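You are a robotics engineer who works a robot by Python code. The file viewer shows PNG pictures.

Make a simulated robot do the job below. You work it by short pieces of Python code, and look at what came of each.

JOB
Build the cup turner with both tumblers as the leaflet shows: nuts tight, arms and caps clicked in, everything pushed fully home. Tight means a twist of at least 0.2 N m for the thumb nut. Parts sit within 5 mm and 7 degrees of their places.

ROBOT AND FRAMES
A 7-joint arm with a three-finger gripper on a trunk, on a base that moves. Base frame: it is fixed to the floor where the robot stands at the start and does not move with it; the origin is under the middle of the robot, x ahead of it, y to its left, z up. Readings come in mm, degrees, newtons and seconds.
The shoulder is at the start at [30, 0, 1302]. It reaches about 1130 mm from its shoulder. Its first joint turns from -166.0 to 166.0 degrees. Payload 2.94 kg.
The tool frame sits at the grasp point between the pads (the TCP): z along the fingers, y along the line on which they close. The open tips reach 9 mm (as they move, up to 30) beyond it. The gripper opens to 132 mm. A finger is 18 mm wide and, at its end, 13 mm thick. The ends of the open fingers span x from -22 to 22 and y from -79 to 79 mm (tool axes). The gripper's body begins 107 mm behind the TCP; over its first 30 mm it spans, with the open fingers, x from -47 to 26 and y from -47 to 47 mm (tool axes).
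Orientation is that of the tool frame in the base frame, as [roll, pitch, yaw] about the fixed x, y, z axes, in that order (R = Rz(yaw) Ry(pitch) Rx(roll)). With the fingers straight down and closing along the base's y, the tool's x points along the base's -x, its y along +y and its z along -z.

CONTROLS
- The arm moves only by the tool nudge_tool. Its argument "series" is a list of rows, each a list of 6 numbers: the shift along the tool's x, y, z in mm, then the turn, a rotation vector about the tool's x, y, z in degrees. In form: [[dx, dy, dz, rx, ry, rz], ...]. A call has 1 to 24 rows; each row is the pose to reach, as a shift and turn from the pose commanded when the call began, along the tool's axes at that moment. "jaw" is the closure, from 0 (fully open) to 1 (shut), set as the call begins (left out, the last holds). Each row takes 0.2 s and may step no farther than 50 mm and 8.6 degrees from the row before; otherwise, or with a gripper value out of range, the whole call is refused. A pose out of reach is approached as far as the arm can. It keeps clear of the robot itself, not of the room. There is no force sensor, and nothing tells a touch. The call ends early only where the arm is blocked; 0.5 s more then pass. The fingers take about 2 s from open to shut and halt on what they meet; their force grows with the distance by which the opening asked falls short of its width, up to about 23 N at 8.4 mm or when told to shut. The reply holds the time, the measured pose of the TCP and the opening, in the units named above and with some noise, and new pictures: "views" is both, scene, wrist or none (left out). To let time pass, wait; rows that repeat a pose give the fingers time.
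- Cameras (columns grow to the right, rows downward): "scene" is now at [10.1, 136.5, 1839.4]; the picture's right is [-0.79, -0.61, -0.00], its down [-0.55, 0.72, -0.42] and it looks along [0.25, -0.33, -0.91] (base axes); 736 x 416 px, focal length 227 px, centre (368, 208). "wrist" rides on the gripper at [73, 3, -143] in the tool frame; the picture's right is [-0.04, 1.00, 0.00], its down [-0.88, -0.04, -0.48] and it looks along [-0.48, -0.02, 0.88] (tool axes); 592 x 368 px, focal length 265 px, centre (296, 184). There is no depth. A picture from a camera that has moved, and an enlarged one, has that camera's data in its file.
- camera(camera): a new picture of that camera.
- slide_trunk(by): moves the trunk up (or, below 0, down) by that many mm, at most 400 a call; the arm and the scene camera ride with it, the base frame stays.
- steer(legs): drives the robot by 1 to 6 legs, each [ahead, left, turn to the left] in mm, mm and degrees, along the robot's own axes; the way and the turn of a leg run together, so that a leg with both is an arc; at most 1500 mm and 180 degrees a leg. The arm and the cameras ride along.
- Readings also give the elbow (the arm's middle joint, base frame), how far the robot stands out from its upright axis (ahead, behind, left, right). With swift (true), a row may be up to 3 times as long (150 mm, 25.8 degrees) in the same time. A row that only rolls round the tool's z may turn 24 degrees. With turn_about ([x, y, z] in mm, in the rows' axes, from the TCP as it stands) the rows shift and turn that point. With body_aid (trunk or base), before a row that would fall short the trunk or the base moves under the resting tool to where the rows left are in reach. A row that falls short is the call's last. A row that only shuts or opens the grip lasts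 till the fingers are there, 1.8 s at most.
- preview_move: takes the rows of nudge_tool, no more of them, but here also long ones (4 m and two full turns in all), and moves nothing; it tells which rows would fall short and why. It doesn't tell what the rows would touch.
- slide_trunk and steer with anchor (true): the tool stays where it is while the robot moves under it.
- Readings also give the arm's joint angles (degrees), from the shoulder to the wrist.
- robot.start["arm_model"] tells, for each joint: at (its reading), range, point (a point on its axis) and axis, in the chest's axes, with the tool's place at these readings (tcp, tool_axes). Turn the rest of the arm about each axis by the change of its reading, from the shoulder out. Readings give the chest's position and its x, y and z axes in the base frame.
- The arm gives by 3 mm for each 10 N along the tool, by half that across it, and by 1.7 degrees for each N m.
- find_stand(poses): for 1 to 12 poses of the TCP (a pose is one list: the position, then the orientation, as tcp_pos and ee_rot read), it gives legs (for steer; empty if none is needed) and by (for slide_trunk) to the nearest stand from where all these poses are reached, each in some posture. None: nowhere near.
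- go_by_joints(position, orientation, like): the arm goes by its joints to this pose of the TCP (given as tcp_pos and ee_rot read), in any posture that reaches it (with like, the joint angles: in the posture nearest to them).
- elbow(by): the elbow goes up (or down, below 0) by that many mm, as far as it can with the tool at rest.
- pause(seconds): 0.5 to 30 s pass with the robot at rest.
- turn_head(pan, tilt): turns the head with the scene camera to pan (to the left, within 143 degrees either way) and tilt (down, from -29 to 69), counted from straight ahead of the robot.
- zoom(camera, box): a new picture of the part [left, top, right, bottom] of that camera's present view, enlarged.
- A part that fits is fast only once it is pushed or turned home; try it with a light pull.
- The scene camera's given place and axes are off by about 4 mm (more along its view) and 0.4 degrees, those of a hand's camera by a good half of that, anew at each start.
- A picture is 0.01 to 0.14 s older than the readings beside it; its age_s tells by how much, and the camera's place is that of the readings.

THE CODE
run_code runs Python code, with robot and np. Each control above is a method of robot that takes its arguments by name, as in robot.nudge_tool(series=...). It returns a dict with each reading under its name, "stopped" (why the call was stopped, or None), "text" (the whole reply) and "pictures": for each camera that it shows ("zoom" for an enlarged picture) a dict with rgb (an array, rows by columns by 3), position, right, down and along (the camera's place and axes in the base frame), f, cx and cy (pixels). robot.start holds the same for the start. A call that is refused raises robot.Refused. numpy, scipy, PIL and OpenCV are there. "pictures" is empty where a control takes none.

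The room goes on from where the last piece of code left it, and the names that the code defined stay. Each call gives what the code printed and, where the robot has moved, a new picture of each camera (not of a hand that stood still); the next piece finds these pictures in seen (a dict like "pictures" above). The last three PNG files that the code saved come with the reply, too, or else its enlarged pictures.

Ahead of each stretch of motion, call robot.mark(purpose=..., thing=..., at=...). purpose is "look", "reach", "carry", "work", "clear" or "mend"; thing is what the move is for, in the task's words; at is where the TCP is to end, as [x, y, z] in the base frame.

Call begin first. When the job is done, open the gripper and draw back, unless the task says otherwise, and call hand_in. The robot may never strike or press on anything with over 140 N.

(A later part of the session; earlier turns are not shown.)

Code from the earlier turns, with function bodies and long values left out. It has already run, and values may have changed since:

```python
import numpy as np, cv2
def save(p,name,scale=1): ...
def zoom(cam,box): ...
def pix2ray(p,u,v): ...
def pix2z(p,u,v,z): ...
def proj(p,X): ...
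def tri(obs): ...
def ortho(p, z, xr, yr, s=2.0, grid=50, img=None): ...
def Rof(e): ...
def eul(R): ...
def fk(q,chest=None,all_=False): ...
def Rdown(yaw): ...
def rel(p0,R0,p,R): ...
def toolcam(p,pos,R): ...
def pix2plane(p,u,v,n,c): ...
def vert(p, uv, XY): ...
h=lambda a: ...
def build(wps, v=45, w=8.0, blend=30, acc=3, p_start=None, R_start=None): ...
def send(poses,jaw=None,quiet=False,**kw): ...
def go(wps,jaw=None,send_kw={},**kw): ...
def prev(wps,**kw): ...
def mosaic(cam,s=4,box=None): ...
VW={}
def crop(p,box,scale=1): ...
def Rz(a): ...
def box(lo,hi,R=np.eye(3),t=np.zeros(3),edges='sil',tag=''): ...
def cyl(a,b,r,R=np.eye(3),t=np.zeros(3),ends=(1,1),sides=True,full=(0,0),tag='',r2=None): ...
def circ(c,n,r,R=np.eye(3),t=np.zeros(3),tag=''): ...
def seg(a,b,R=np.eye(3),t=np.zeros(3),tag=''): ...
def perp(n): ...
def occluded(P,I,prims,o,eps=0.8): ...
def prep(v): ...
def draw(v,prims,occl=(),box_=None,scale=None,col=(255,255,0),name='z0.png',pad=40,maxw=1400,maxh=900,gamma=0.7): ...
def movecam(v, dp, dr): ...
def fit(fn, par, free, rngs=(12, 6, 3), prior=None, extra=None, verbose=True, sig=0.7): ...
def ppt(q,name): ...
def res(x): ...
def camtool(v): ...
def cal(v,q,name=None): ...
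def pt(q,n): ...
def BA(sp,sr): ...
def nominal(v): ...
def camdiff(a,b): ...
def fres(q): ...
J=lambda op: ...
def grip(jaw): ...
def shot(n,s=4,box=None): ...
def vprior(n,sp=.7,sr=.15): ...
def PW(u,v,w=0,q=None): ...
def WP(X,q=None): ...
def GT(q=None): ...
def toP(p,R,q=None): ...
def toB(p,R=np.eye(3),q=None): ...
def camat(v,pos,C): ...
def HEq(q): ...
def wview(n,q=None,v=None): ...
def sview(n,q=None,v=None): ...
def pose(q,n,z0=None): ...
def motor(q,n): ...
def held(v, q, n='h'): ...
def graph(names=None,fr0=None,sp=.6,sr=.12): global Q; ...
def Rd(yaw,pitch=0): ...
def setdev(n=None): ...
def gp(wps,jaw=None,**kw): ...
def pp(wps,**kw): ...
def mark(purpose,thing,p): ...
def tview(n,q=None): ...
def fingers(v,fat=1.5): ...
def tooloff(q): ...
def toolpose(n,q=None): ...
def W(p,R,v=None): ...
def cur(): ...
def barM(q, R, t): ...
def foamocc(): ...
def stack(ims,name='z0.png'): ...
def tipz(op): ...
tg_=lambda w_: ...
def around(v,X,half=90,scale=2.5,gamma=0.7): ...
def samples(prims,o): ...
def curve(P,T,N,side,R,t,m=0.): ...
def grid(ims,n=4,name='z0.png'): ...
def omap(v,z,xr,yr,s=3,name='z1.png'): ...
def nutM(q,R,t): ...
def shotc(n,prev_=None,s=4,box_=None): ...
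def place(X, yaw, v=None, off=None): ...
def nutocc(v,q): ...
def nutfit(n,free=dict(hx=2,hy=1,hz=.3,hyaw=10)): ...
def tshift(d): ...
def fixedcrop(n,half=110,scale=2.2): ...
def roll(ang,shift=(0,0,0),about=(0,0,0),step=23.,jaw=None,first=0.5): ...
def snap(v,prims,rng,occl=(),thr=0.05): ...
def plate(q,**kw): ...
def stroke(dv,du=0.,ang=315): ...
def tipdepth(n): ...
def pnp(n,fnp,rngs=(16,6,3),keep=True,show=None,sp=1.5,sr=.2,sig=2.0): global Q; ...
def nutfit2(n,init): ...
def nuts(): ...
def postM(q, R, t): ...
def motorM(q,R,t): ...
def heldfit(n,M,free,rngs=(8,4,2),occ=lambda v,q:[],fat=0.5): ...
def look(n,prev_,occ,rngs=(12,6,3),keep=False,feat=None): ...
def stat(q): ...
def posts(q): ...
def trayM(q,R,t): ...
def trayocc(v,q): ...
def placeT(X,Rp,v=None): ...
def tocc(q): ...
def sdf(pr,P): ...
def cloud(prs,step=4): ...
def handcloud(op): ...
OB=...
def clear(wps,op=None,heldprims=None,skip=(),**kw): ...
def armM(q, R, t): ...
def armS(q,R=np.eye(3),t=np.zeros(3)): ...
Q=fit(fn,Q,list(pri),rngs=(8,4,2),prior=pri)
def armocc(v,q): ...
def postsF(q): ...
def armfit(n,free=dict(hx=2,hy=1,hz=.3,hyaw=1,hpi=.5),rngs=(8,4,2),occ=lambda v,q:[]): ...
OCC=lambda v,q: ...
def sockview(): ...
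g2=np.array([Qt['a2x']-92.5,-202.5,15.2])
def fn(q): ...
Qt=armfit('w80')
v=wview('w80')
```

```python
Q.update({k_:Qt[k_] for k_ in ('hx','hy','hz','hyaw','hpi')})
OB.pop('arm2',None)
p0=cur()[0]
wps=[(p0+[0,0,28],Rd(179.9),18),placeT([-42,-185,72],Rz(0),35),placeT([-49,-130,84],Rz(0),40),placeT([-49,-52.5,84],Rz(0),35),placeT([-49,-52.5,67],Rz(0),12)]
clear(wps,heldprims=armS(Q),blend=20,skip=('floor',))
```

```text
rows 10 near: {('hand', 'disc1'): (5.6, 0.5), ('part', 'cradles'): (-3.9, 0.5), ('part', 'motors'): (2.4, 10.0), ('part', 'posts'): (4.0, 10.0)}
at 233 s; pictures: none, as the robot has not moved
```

```python
mark('carry','second arm',placeT([-32.7,-52.4,49.9],Rz(0))[0])
r=gp(wps,blend=20)
look('w81',None,OCC)
Qt=armfit('w81',free=dict(hx=1,hy=1,hz=.3,hyaw=1,hpi=.5))
v=wview('w81')
c=draw(v,armM(Qt,*held(v,Qt))+stat(Q)+posts(Q),fingers(v,-1),box_=[800,500,1600,1400])
```

```text
t=235.9 rows=10 tcp=[ 387.7 -271.7  906.2] rot=[179.9, -0.2, 165.3] err=[-1.94  0.54  2.3 ] rerr=[0.14 0.28 0.01] open=10.8 q=[37.4, 23.9, 39.7, 103.0, 0.5, 13.3, -23.2] stopped=None
n,med: [(186, 0.28)]
w81x=0.42(0.26), w81y=-0.63(0.17), w81z=0.08(0.22), w81a=0.21(0.11), w81b=0.17(0.10), w81c=-0.10(0.05)
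n,med: [(79, 0.26)]
hx=-92.39(0.21), hy=0.20(0.03), hz=-11.47(0.19), hyaw=179.93(0.02), hpi=0.11(0.12)
arm origin [-48.44 -53.25  66.48] tip [-34.44 -53.27  66.42] [ 0.21  0.24 -0.1 ] tool [-140.8   -53.04   78.16]
at 236 s; pictures: scene, wrist, z0.png
```

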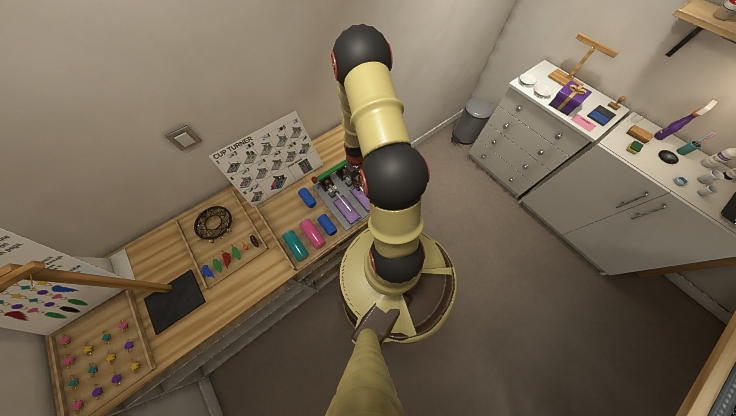

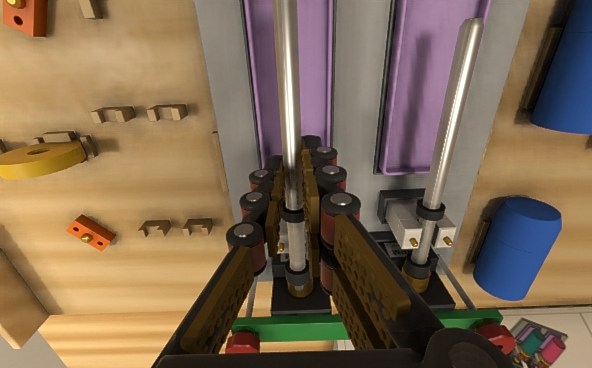

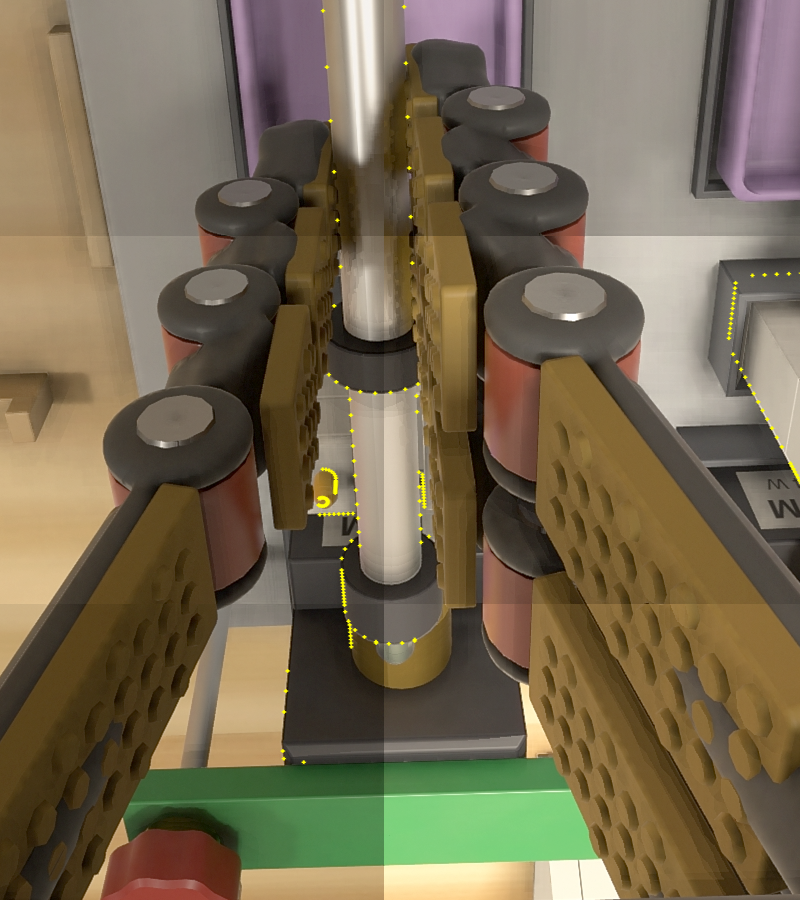

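```python
Q.update({k_:Qt[k_] for k_ in ('hx','hy','hz','hyaw','hpi')})
setdev('w81')
wps=[placeT([-49,-52.5,60],Rz(0),6),placeT([-49,-52.5,50.2],Rz(0),5),placeT([-41,-52.4,50.0],Rz(0),4)]
r=gp(wps,blend=1)
look('w82','w81',OCC)
Qt=armfit('w82',free=dict(hx=1,hy=1,hz=.3,hyaw=1,hpi=.5))
s0=sockview();grid([s0],1)
```

```text
t=237.5 rows=7 tcp=[ 396.2 -272.7  887.6] rot=[-179.9, 0.0, 165.6] err=[-0.8   0.71  0.56] rerr=[0.17 0.31 0.22] open=10.8 q=[36.9, 26.5, 40.2, 100.9, -0.2, 12.2, -22.2] stopped=None
n,med: [(189, 0.29)]
w82x=0.77(0.20), w82y=-1.01(0.12), w82z=-0.69(0.20), w82a=0.14(0.10), w82b=0.23(0.10), w82c=0.02(0.05)
n,med: [(79, 0.26)]
hx=-92.42(0.21), hy=0.13(0.04), hz=-11.63(0.19), hyaw=179.96(0.02), hpi=0.19(0.12)
arm origin [-40.64 -52.52  48.96] tip [-26.64 -52.48  48.93] [-0.07  0.14  0.16] tool [-133.07  -52.68   60.51]
at 238 s; pictures: scene, wrist, z0.png
```

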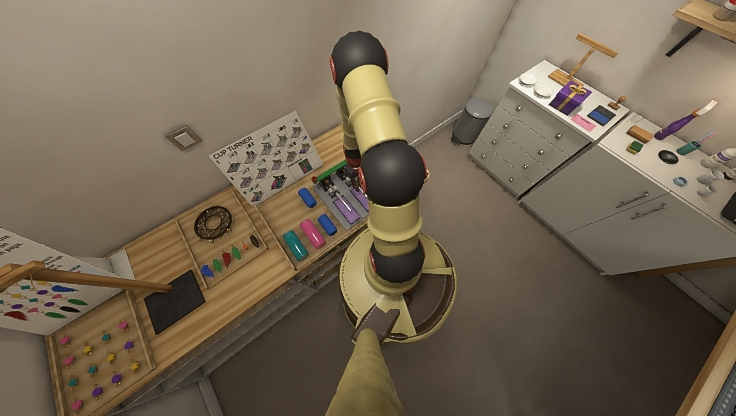

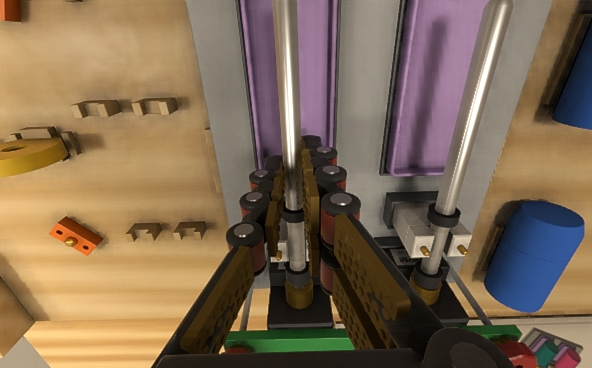

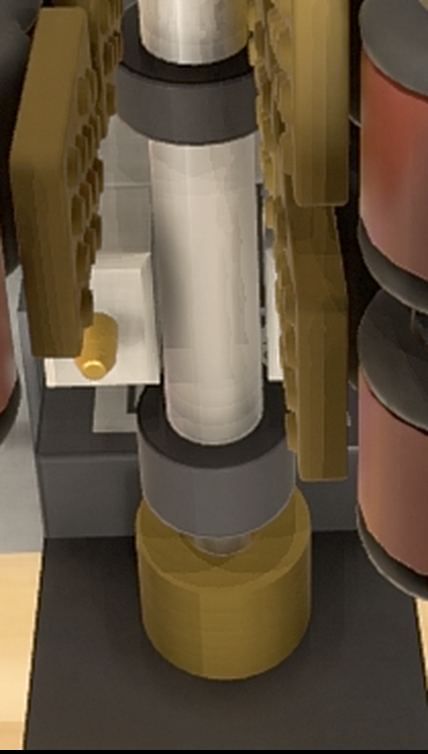

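```python
tg=placeT([-29.9,-52.4,50.1],Rz(0),3)
mark('work','second arm (click in)',tg[0])
r=gp([tg])
s1=sockview()
look('w83','w82',OCC)
Qt=armfit('w83',free=dict(hx=1,hy=1,hz=.3,hyaw=1,hpi=.5))
grid([s0,s1],2)
```

```text
t=238.7 rows=5 tcp=[ 403.8 -275.1  888.5] rot=[-179.9, -0.1, 165.3] err=[-3.93  1.14  1.34] rerr=[ 0.19  0.41 -0.08] open=10.8 q=[36.4, 27.2, 39.7, 99.8, 0.0, 13.2, -21.6] stopped=None
n,med: [(200, 0.31)]
w83x=-1.97(0.20), w83y=-0.08(0.12), w83z=-0.71(0.19), w83a=0.18(0.10), w83b=0.26(0.11), w83c=-0.27(0.05)
n,med: [(77, 0.4)]
hx=-92.45(0.22), hy=0.34(0.04), hz=-11.75(0.21), hyaw=179.85(0.02), hpi=0.18(0.14)
arm origin [-32.25 -52.27  48.88] tip [-18.25 -52.33  48.84] [-0.03  0.16 -0.25] tool [-124.7   -51.75   60.6 ]
at 239 s; pictures: scene, wrist, z0.png
```

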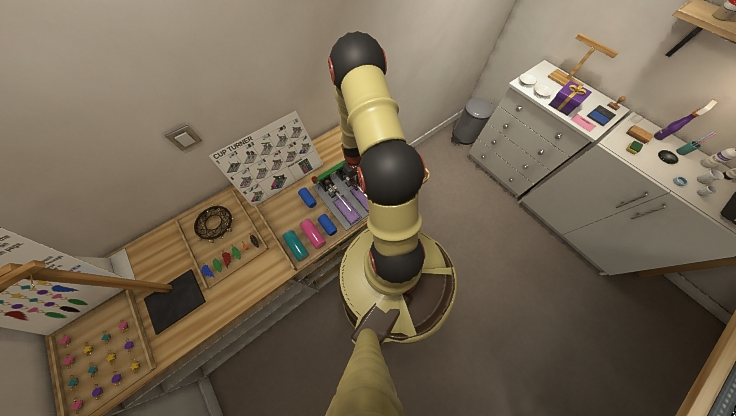

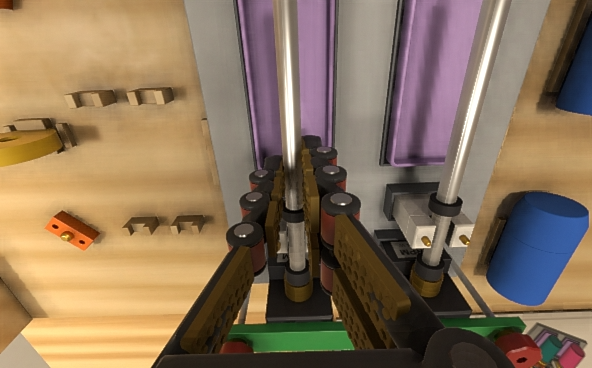

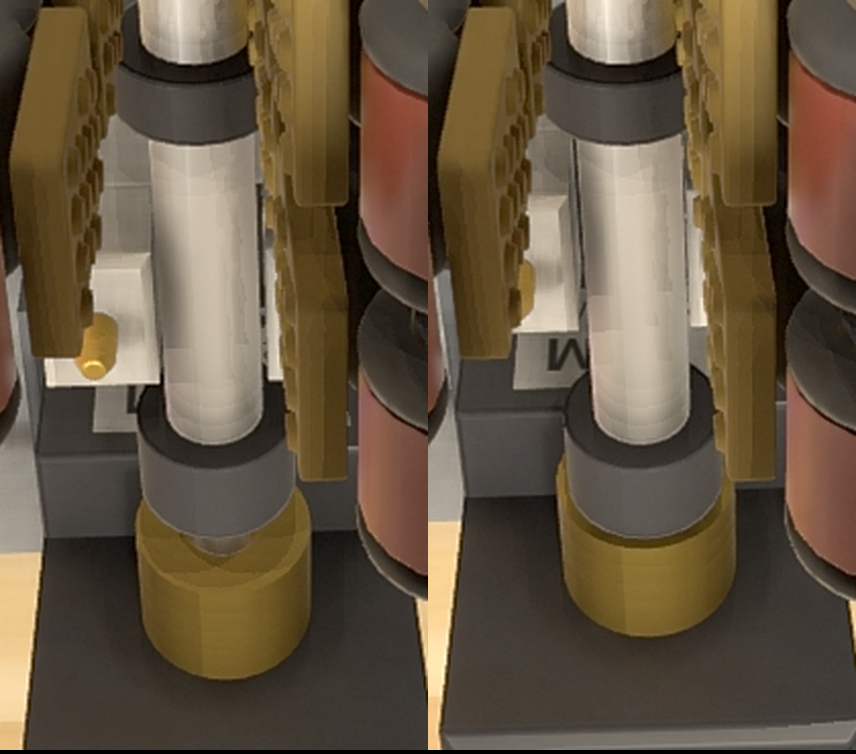

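```python
tg=placeT([-36.8,-52.4,50.0],Rz(0),3)
mark('work','second arm (light pull check)',tg[0])
r=gp([tg])
s2=sockview()
grid([s1,s2],2)
```

```text
t=239.6 rows=4 tcp=[ 403.8 -275.1  888.4] rot=[-179.9, 0.1, 165.3] err=[ 2.74 -0.62  1.35] rerr=[ 0.14  0.22 -0.08] open=10.8 q=[36.6, 26.8, 39.9, 100.2, 0.3, 12.6, -22.2] stopped=None
at 240 s; pictures: scene, wrist, z0.png
```

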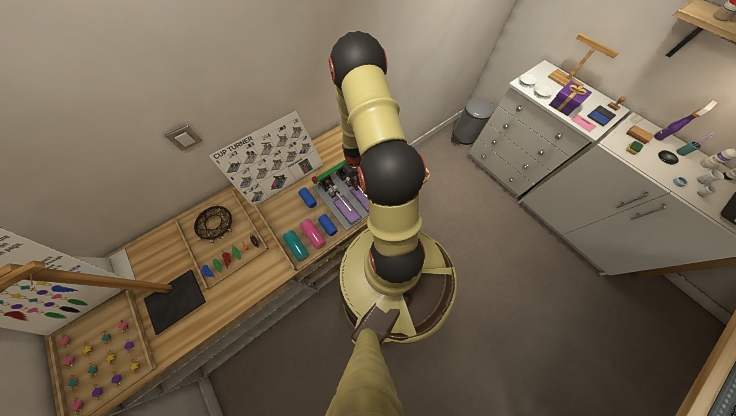

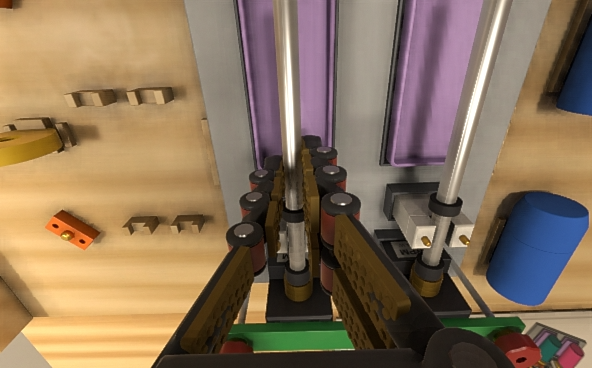

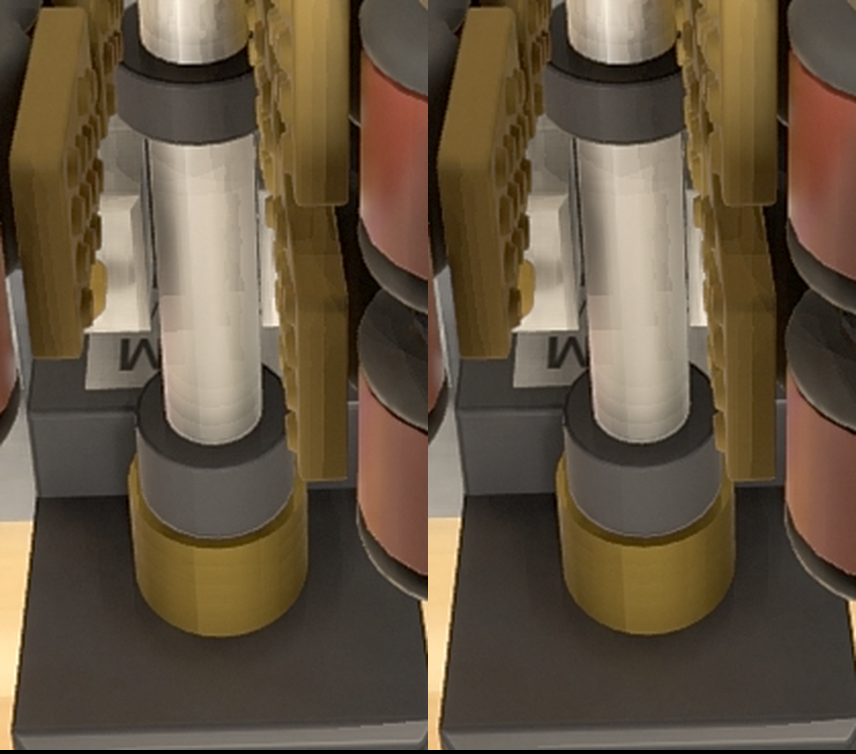

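```python
Q.update(aRx=-32.7,aRy=-52.4,aRz=49.8,aRyaw=0.)
OB['armR']=armS(Q,*pose(Q,'aR'))
ims=[]
for n in ['w80','w81','w82','w83','w72','w73','w62','w63']:
    v=wview(n)
    a=proj(v,[-46,-274,-4])
    if 0<a[0]<2368 and 0<a[1]<1472: ims.append(around(v,[-46,-274,-4],140,1.25)['drawn'])
    print(n,a,v['position'])
grid(ims,4)
ims=[]
for n in VW:
    if n[0]!='w':continue
    try: v=wview(n)
    except: continue
    X=np.array([-249,-240,-4]);a=proj(v,X)
    if 100<a[0]<2268 and 100<a[1]<1372 and (X-v['position'])@v['along']>0 and v['rgb'].shape[1]==2368:
        ims.append(around(v,X,140,1.25)['drawn']);print(n,a,np.linalg.norm(X-v['position']))
grid(ims[:12],4,'z1.png')
```

```text
w80 [828.67 985.32] [-185.48 -198.21  158.21]
w81 [358.25 934.71] [-215.39  -49.37  221.36]
w82 [297.67 948.32] [-208.12  -48.6   203.45]
w83 [282.36 925.62] [-199.66  -47.38  203.58]
w72 [679.27 890.11] [-185.68 -154.7   193.73]
w73 [605.95 990.98] [-185.14 -153.96  158.99]
w62 [752.14 805.14] [  64.92 -140.77  217.87]
w63 [630.54 975.81] [  66.24 -139.66  156.26]
w0 [1342.27  556.06] 427.8576351416012
w5 [1703.46 1138.32] 463.91504291532004
w6 [1769.86 1241.32] 439.51753630469665
w7 [1778.83 1263.13] 435.3919722720403
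w12 [ 437.29 1314.58] 573.1022397664196
w15 [ 529.21 1159.88] 488.5327905395413
w16 [ 518.21 1188.83] 480.95151912848377
w17 [ 492.85 1228.39] 474.1550687717044
w23 [1888.7  1308.46] 546.5032818905463
w25 [1898.34 1314.07] 544.8198948300378
w34 [1897.63 1315.98] 545.0041221015454
w36 [965.22 238.33] 200.6621294685491
w38 [2038.82  821.53] 423.3022899891669
w39 [2069.2   847.92] 414.72653517486646
w45 [202.78 799.53] 407.4365668584763
w48 [ 253.9  1221.18] 538.3265840462874
w51 [1972.13 1278.08] 543.3830969789241
w52 [212.04 692.6 ] 417.2099133696795
w53 [1012.28 1247.65] 442.2221886409955
w60 [ 620.38 1177.26] 388.6334584827983
w61 [ 590.88 1250.03] 375.5449067143609
at 240 s; pictures: z0.png, z1.png
```

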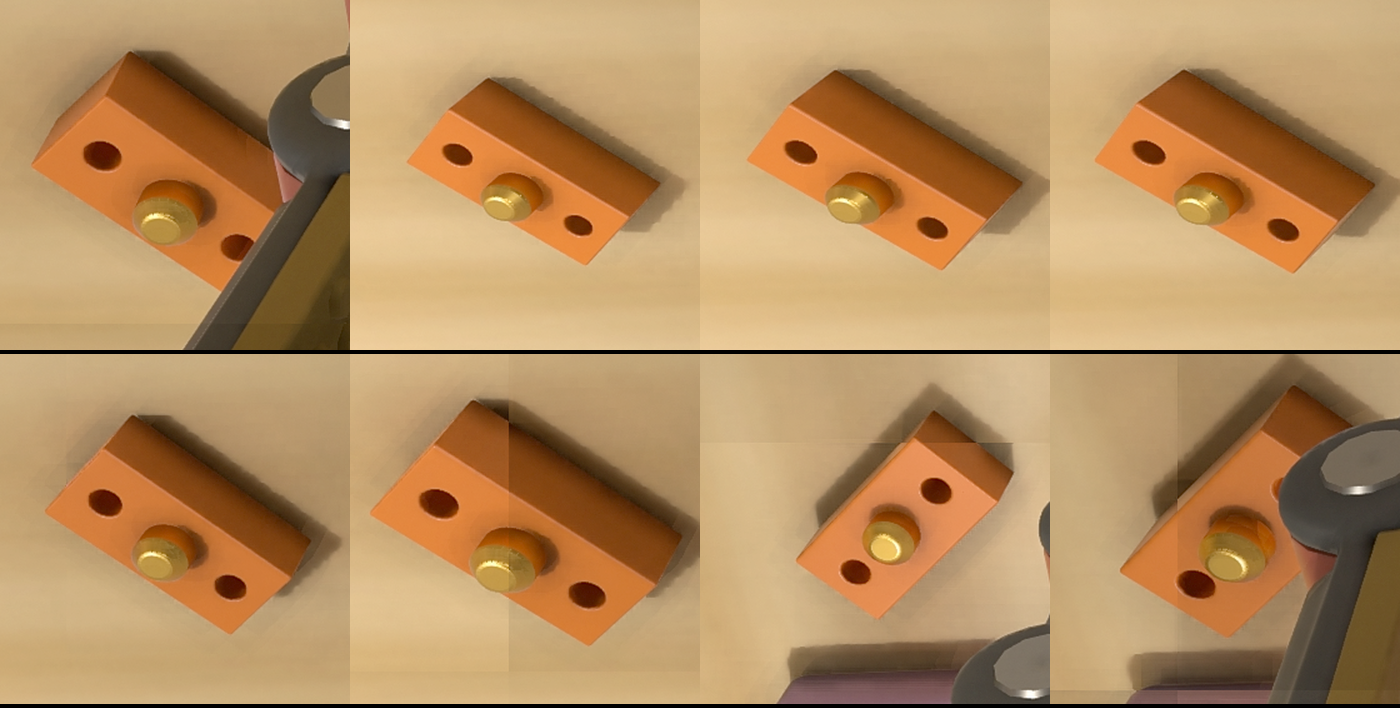

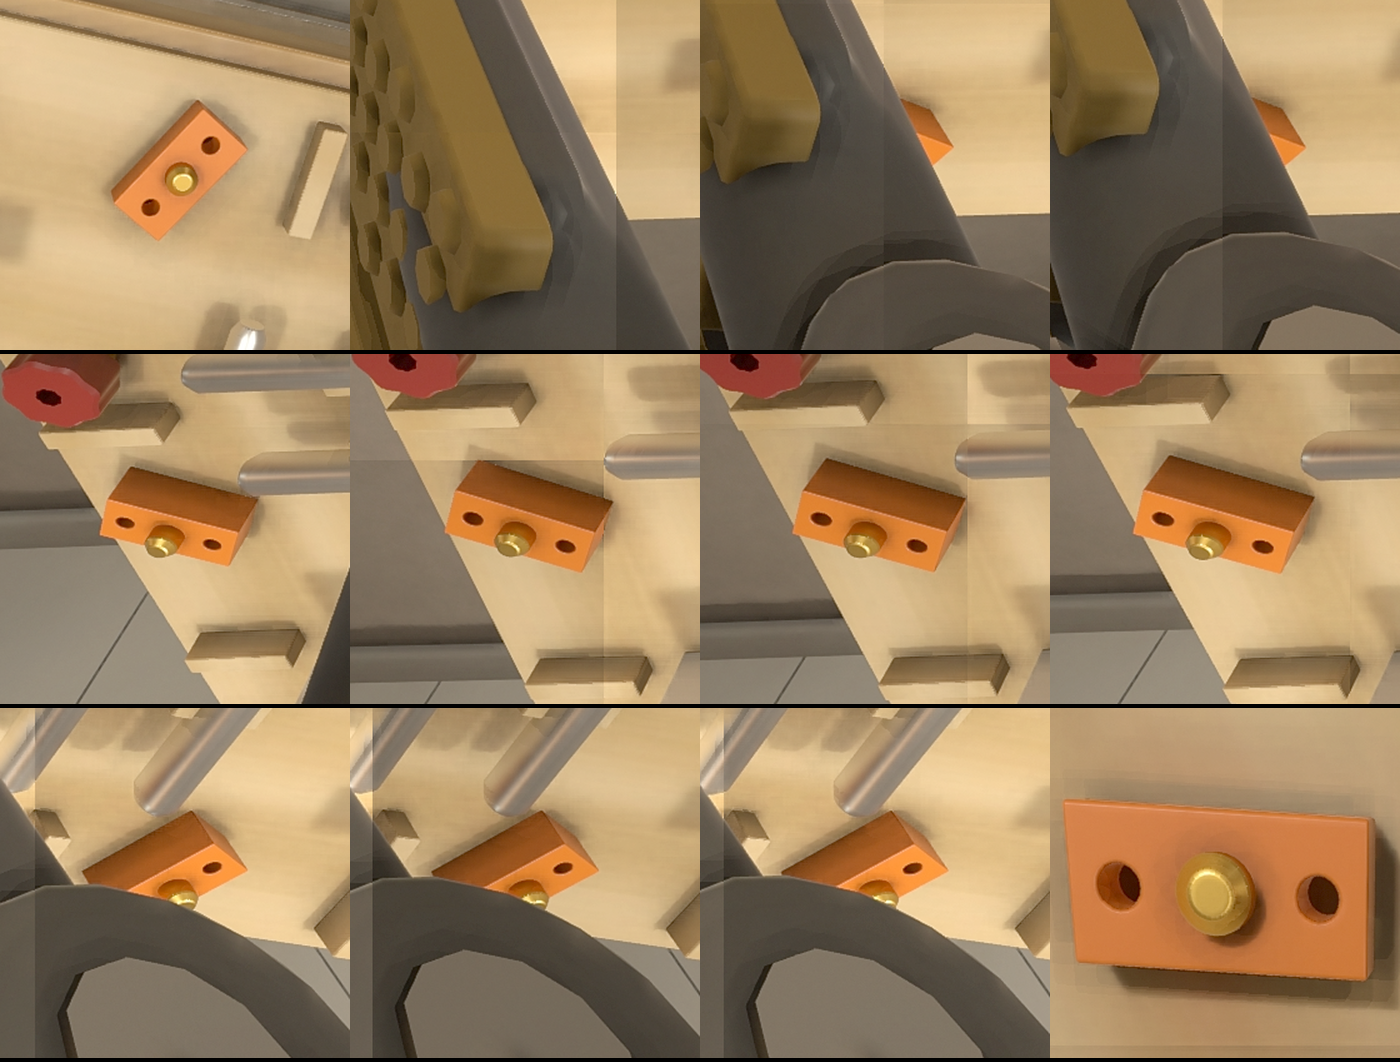

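```python
def capM(q,R,t):
    a,b=q['cL']/2,q['cW']/2
    return [box([-a,-b,0],[a,b,q['cH']],R,t,edges='sil')]+[circ([sg*q['cp'],0,q['cH']],[0,0,1],q['cr'],R,t) for sg in (1,-1)]
def capO(q,R,t): return [cyl([0,0,q['cH']],[0,0,q['cH']+q['cK']],5.5,R,t,ends=(0,0),sides=False)]
Q.update(cL=40.,cW=20.,cH=14.,cp=13.3,cr=2.8,cK=7.,c1x=-44.,c1y=-274.,c1yaw=48.,c2x=-249.,c2y=-240.,c2yaw=-25.)
# rough start from top-face corners in w72
v=wview('w72');c=around(v,[-46,-274,-4],140,1.25)
print([pix2z(c,*p,0.) for p in [(105,503-354),(230,587-354)]])
v=wview('w36');c=around(v,[-249,-240,-4],140,1.25)
print([pix2z(c,*p,0.) for p in [(1118-1050,885-708),(1318-1050,899-708)]])
```

```text
[array([ -55.01, -282.43,    0.  ]), array([ -35.48, -265.06,    0.  ])]
[array([-236.8 , -245.63,    0.  ]), array([-259.96, -233.12,    0.  ])]
at 240 s; pictures: none, as the robot has not moved
```

```python
Q.update(c1x=-45.2,c1y=-273.7,c1yaw=41.7,c2x=-248.4,c2y=-239.4,c2yaw=-28.4,c1z=-13.9,c2z=-13.9)
V1=['w81','w82','w83','w72','w73','w62']
V2=['w36','w0','w15','w16']
def fn(q):
    return [(wview(n,q),capM(q,*pose(q,'c1')),capO(q,*pose(q,'c1'))+fingers(wview(n,q))) for n in V1]+[(wview(n,q),capM(q,*pose(q,'c2')),capO(q,*pose(q,'c2'))) for n in V2]
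fr=['cL','cW','cH','cp','cr','c1x','c1y','c1yaw','c2x','c2y','c2yaw']+[n+k_ for n in V1+V2 for k_ in 'xy']
Qt=fit(fn,Q,fr,rngs=(10,5,3),prior={n+k_:.7 for n in V1+V2 for k_ in 'xy'})
ims=[draw(v,p,o,name=None,pad=20,maxw=350,maxh=350)['drawn'] for v,p,o in fn(Qt)];grid(ims,4)
```

```text
n,med: [(116, 0.23), (115, 0.16), (114, 0.15), (106, 0.28), (116, 0.37), (80, 1.12), (120, 0.38), (120, 0.43), (115, 0.34), (116, 0.39)]
cL=38.93(0.02), cW=19.29(0.04), cH=15.02(0.04), cp=13.06(0.01), cr=2.79(0.01), c1x=-46.03(0.29), c1y=-272.14(0.29), c1yaw=41.58(0.06), c2x=-247.71(0.35), c2y=-237.12(0.35), c2yaw=-28.32(0.07), w81x=0.54(0.29), w81y=-1.06(0.29), w82x=1.04(0.29), w82y=-1.52(0.29), w83x=-1.94(0.29), w83y=-0.55(0.29), w72x=0.05(0.29), w72y=-0.08(0.29), w73x=1.04(0.29), w73y=0.14(0.29), w62x=-0.80(0.29), w62y=-0.44(0.29), w36x=0.80(0.35), w36y=2.13(0.35), w0x=2.47(0.35), w0y=2.65(0.35), w15x=-1.29(0.35), w15y=-1.82(0.35), w16x=-1.90(0.35), w16y=-2.66(0.35)
at 240 s; pictures: z0.png
```

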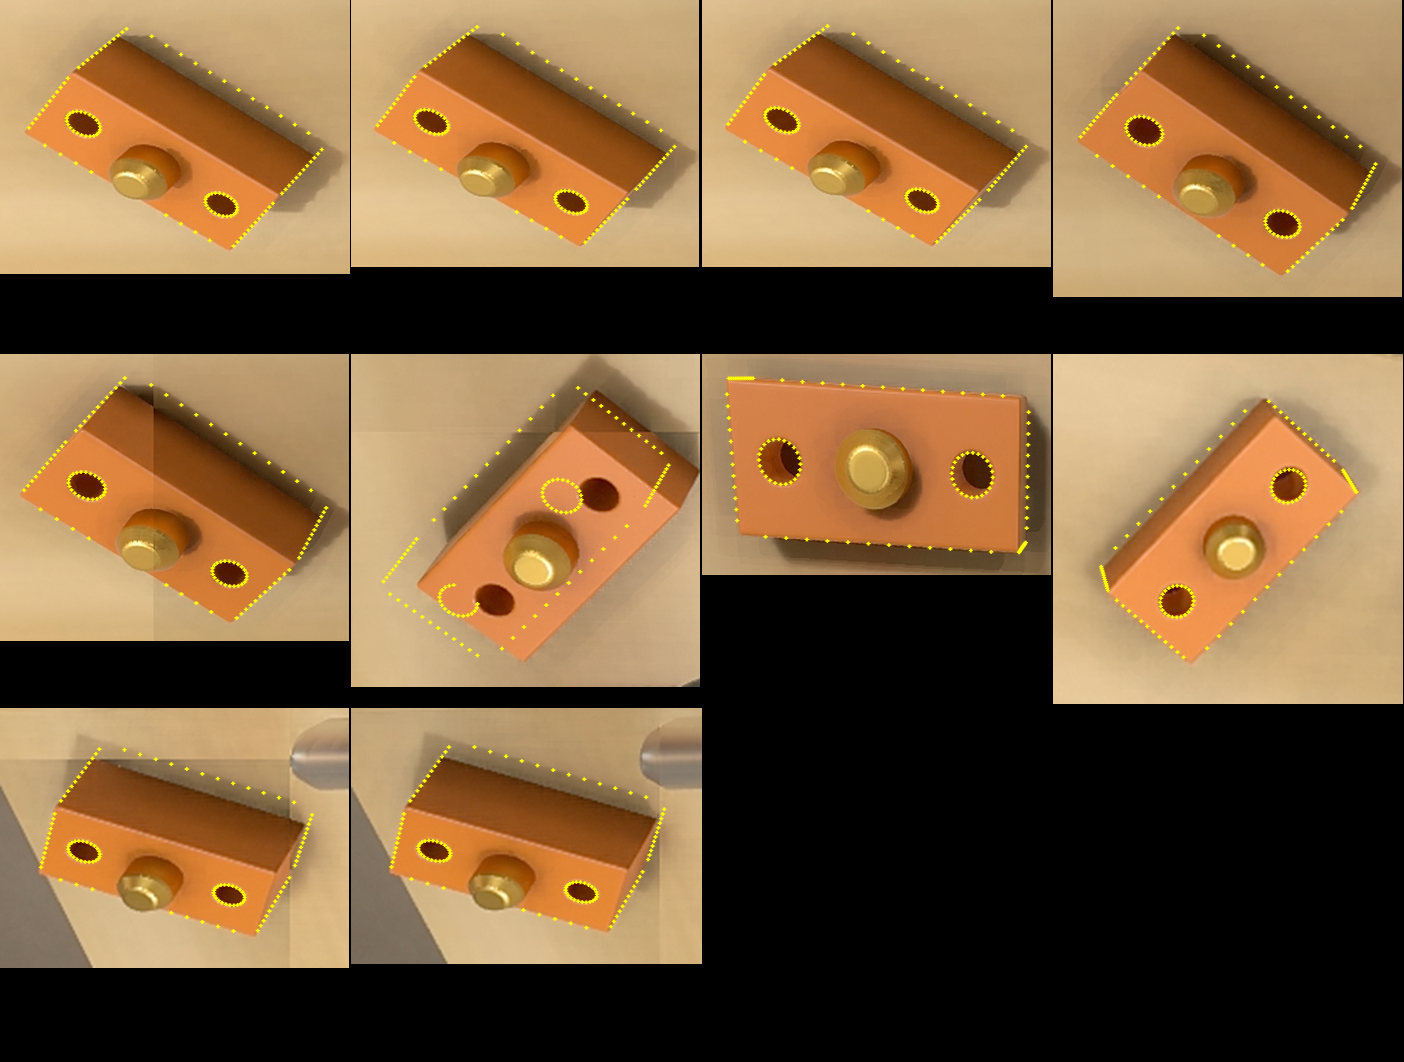

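```python
Q.update(cH=12.,cL=39.8,cW=19.8,cp=13.3,c1x=-44.5,c1y=-274.5,c2x=-248.2,c2y=-239.4)
def fn(q):
    return [(wview(n,q),capM(q,*pose(q,'c1')),capO(q,*pose(q,'c1'))+fingers(wview(n,q))) for n in V1]+[(wview(n,q),capM(q,*pose(q,'c2')),capO(q,*pose(q,'c2'))) for n in V2]
fr=['cL','cW','cH','cp','cr','c1x','c1y','c1yaw','c2x','c2y','c2yaw']+[n+k_ for n in V1+V2 for k_ in 'xy']
Qt=fit(fn,Q,[f for f in fr if f not in('cH','cL','cW','cp','cr')],rngs=(12,6),prior={n+k_:.7 for n in V1+V2 for k_ in 'xy'})
Qt=fit(fn,Qt,fr,rngs=(4,2),prior={n+k_:(Q[n+k_],.7) for n in V1+V2 for k_ in 'xy'})
ims=[draw(v,p,o,name=None,pad=20,maxw=350,maxh=350)['drawn'] for v,p,o in fn(Qt)];grid(ims,4)
```

```text
n,med: [(116, 0.29), (116, 0.33), (116, 0.4), (117, 0.39), (116, 0.42), (116, 0.33), (120, 0.49), (120, 0.17), (116, 0.4), (116, 0.41)]
c1x=-43.33(0.29), c1y=-274.82(0.29), c1yaw=41.61(0.05), c2x=-248.84(0.35), c2y=-238.84(0.35), c2yaw=-28.19(0.06), w81x=0.81(0.29), w81y=-0.63(0.29), w82x=1.24(0.29), w82y=-0.84(0.29), w83x=-1.61(0.29), w83y=0.15(0.29), w72x=0.52(0.29), w72y=-0.84(0.29), w73x=1.06(0.29), w73y=-0.22(0.29), w62x=-2.09(0.29), w62y=-1.13(0.29), w36x=-0.89(0.35), w36y=0.48(0.35), w0x=0.59(0.35), w0y=0.23(0.35), w15x=0.43(0.35), w15y=0.13(0.35), w16x=-0.06(0.35), w16y=-0.54(0.35)
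n,med: [(116, 0.15), (116, 0.16), (115, 0.15), (117, 0.2), (116, 0.31), (116, 0.22), (120, 0.38), (120, 0.21), (115, 0.25), (116, 0.25)]
cL=39.70(0.02), cW=19.64(0.03), cH=11.58(0.03), cp=13.30(0.01), cr=2.84(0.01), c1x=-43.12(0.29), c1y=-275.14(0.29), c1yaw=41.55(0.05), c2x=-248.98(0.35), c2y=-239.01(0.35), c2yaw=-28.28(0.06), w81x=0.77(0.29), w81y=-0.57(0.29), w82x=1.19(0.29), w82y=-0.75(0.29), w83x=-1.66(0.29), w83y=0.23(0.29), w72x=0.46(0.29), w72y=-0.92(0.29), w73x=0.90(0.29), w73y=-0.23(0.29), w62x=-1.72(0.29), w62y=-1.26(0.29), w36x=-1.08(0.35), w36y=0.32(0.35), w0x=0.42(0.35), w0y=-0.04(0.35), w15x=0.61(0.35), w15y=0.35(0.35), w16x=0.13(0.35), w16y=-0.32(0.35)
at 240 s; pictures: z0.png
```

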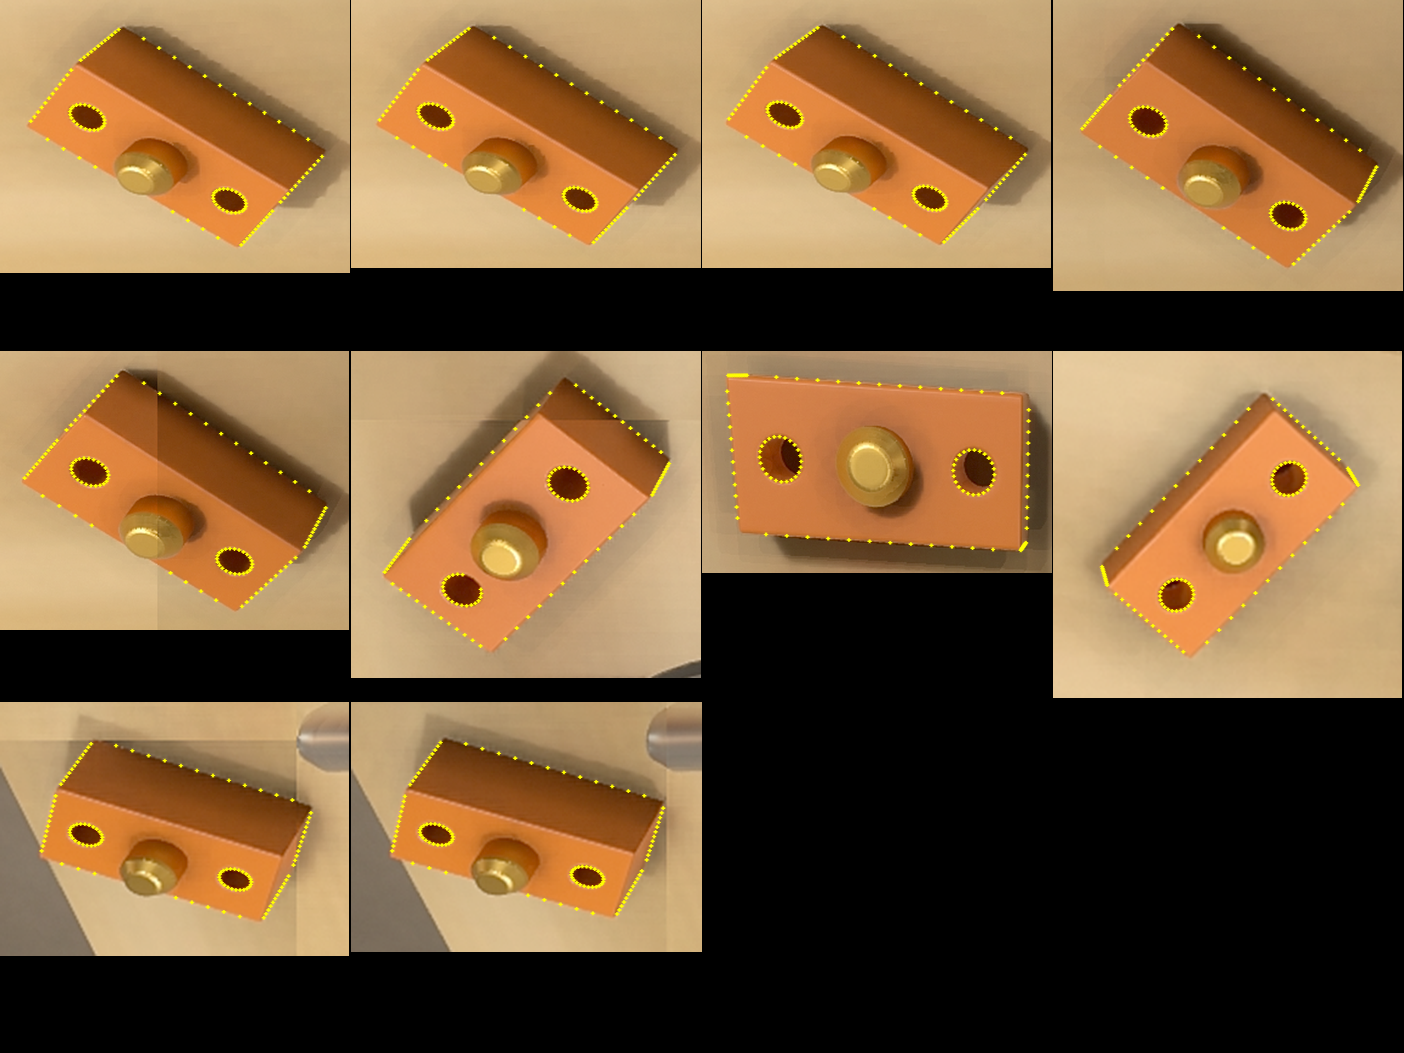

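```python
Q.update({k_:Qt[k_] for k_ in ['cL','cW','cH','cp','cr','c1x','c1y','c1yaw','c2x','c2y','c2yaw']})
def capS(q,R=np.eye(3),t=np.zeros(3)): return [box([-20,-10,0],[20,10,12],R,t),cyl([0,0,12],[0,0,19],5.5,R,t)]
OB['cap1']=capS(Q,*pose(Q,'c1'));OB['cap2']=capS(Q,*pose(Q,'c2'))
OB['strip2']=[box([-273,-199.5,-14],[-238,-190.5,-4])]
t0=placeT([-33.3,-52.4,50.0],Rz(0))
y1=Q['c1yaw']+90;g=np.array([Q['c1x'],Q['c1y'],13.0])
wps=[(t0[0]+[0,0,40],Rd(180),25),(np.array([-100,-130,105.]),Rd(165),45),(g+[0,0,80],Rd(y1),45),(g+[0,0,32],Rd(y1),25)]
clear([t0]+wps+[(g,Rd(y1))],op=52,blend=25)
pp(wps)
```

```text
rows 12 near: {('hand', 'cap1'): (5.8, 11.6), ('hand', 'floor'): (1.7, 12.0)}
11 every row is in reach
at 240 s; pictures: scene, wrist
```

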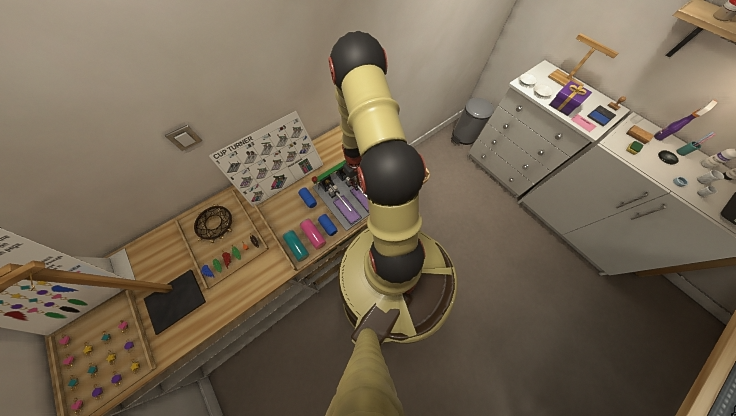

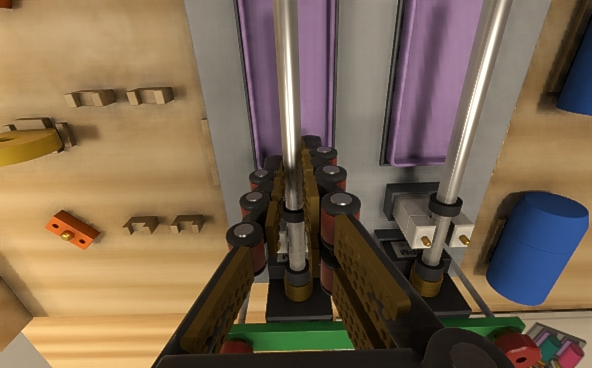

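```python
mark('clear','second arm',t0[0]+[0,0,40])
r=gp([t0],jaw=J(52))
setdev(None)
mark('reach','first cap',g)
r=gp(wps,blend=25)
shot('w84')
def fn(q):
    v=wview('w84',q);return [(v,capM(q,*pose(q,'c1')),capO(q,*pose(q,'c1'))+fingers(v))]
Qt=fit(fn,Q,['c1x','c1y','c1yaw'],rngs=(14,6,3))
v=wview('w84');print(v['tp'],eul(v['tR']))
c=draw(*fn(Qt)[0],pad=150)
```

```text
t=240.8 rows=1 tcp=[ 402.7 -275.5  889.4] rot=[-179.8, 0.2, 165.6] err=[-1.75 -0.13  2.35] rerr=[0.02 0.15 0.22] open=51.8 q=[36.5, 26.9, 39.9, 100.1, 0.0, 12.6, -22.1] stopped=None
t=243.5 rows=11 tcp=[ 424.4 -511.8  872.2] rot=[179.7, 0.0, 116.9] err=[-2.76  1.15  1.38] rerr=[ 0.12 -0.19  0.13] open=51.8 q=[52.5, 46.5, 28.5, 73.4, 0.4, 31.2, 10.1] stopped=None
n,med: [(120, 0.44)]
c1x=-42.09(0.02), c1y=-274.26(0.02), c1yaw=41.53(0.12)
[ -43.12 -275.14   45.  ] [180.     0.   131.55]
at 243 s; pictures: scene, wrist, z0.png
```

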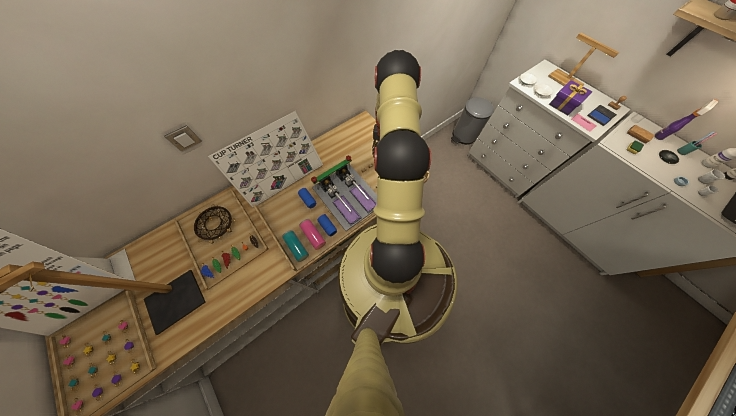

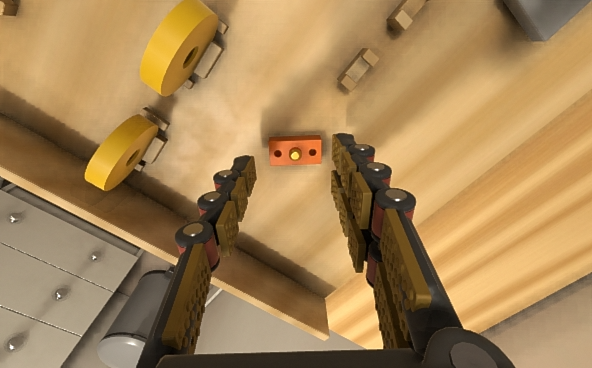

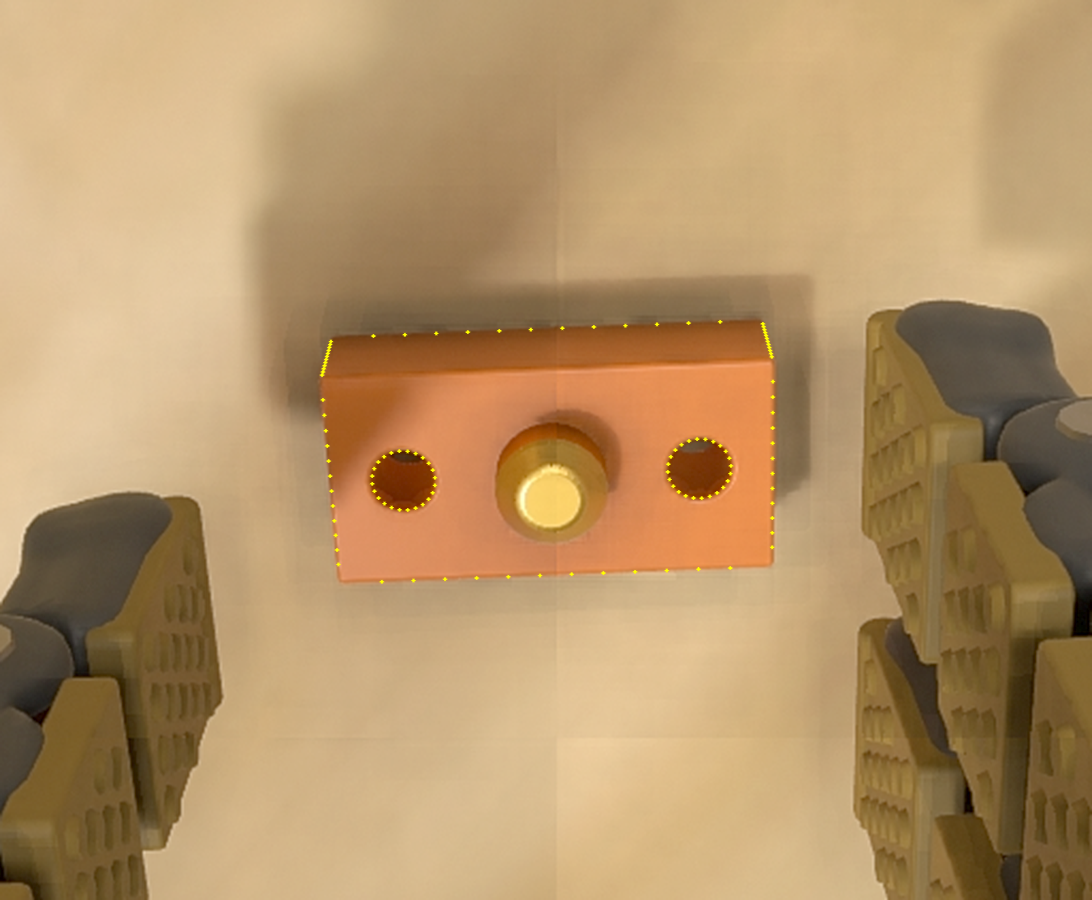

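```python
g=np.array([-42.4,-274.5,13.0])
r=gp([(g,Rd(131.55),12)])
r=grip(1.0)
shot('w85')
Q.update(hx=0,hy=0,hz=-26.9,hyaw=-90,hro=0,hpi=0)
capocc=lambda v,q:capO(q,*held(v,q))
Qt=heldfit('w85',capM,dict(hx=2,hy=1,hz=1,hyaw=2,hro=1,hpi=1),occ=capocc)
v=wview('w85');c=draw(v,capM(Qt,*held(v,Qt)),fingers(v,.5),pad=100)
```

```text
t=244.8 rows=4 tcp=[ 426.2 -512.6  841.2] rot=[179.7, 0.1, 116.9] err=[-1.86 -0.09  2.38] rerr=[ 0.03 -0.24  0.13] open=51.8 q=[52.5, 50.6, 27.3, 72.3, 0.4, 29.4, 10.2] stopped=None
t=246.0 rows=1 tcp=[ 427.4 -512.6  840.4] rot=[179.8, -0.2, 117.1] err=[-0.66 -0.09  1.58] rerr=[ 0.26 -0.01  0.33] open=40.1 q=[52.4, 50.8, 27.2, 72.0, 0.3, 29.8, 10.3] stopped=None
n,med: [(89, 0.39)]
hx=1.30(0.09), hy=0.12(0.09), hz=-26.49(0.19), hyaw=-90.00(0.27), hro=0.28(0.33), hpi=0.13(0.53)
held at [ -43.35 -273.6   -13.49] [ 0.28  0.13 41.55] tool [ -42.4 -274.5   13. ]
at 246 s; pictures: scene, wrist, z0.png
```

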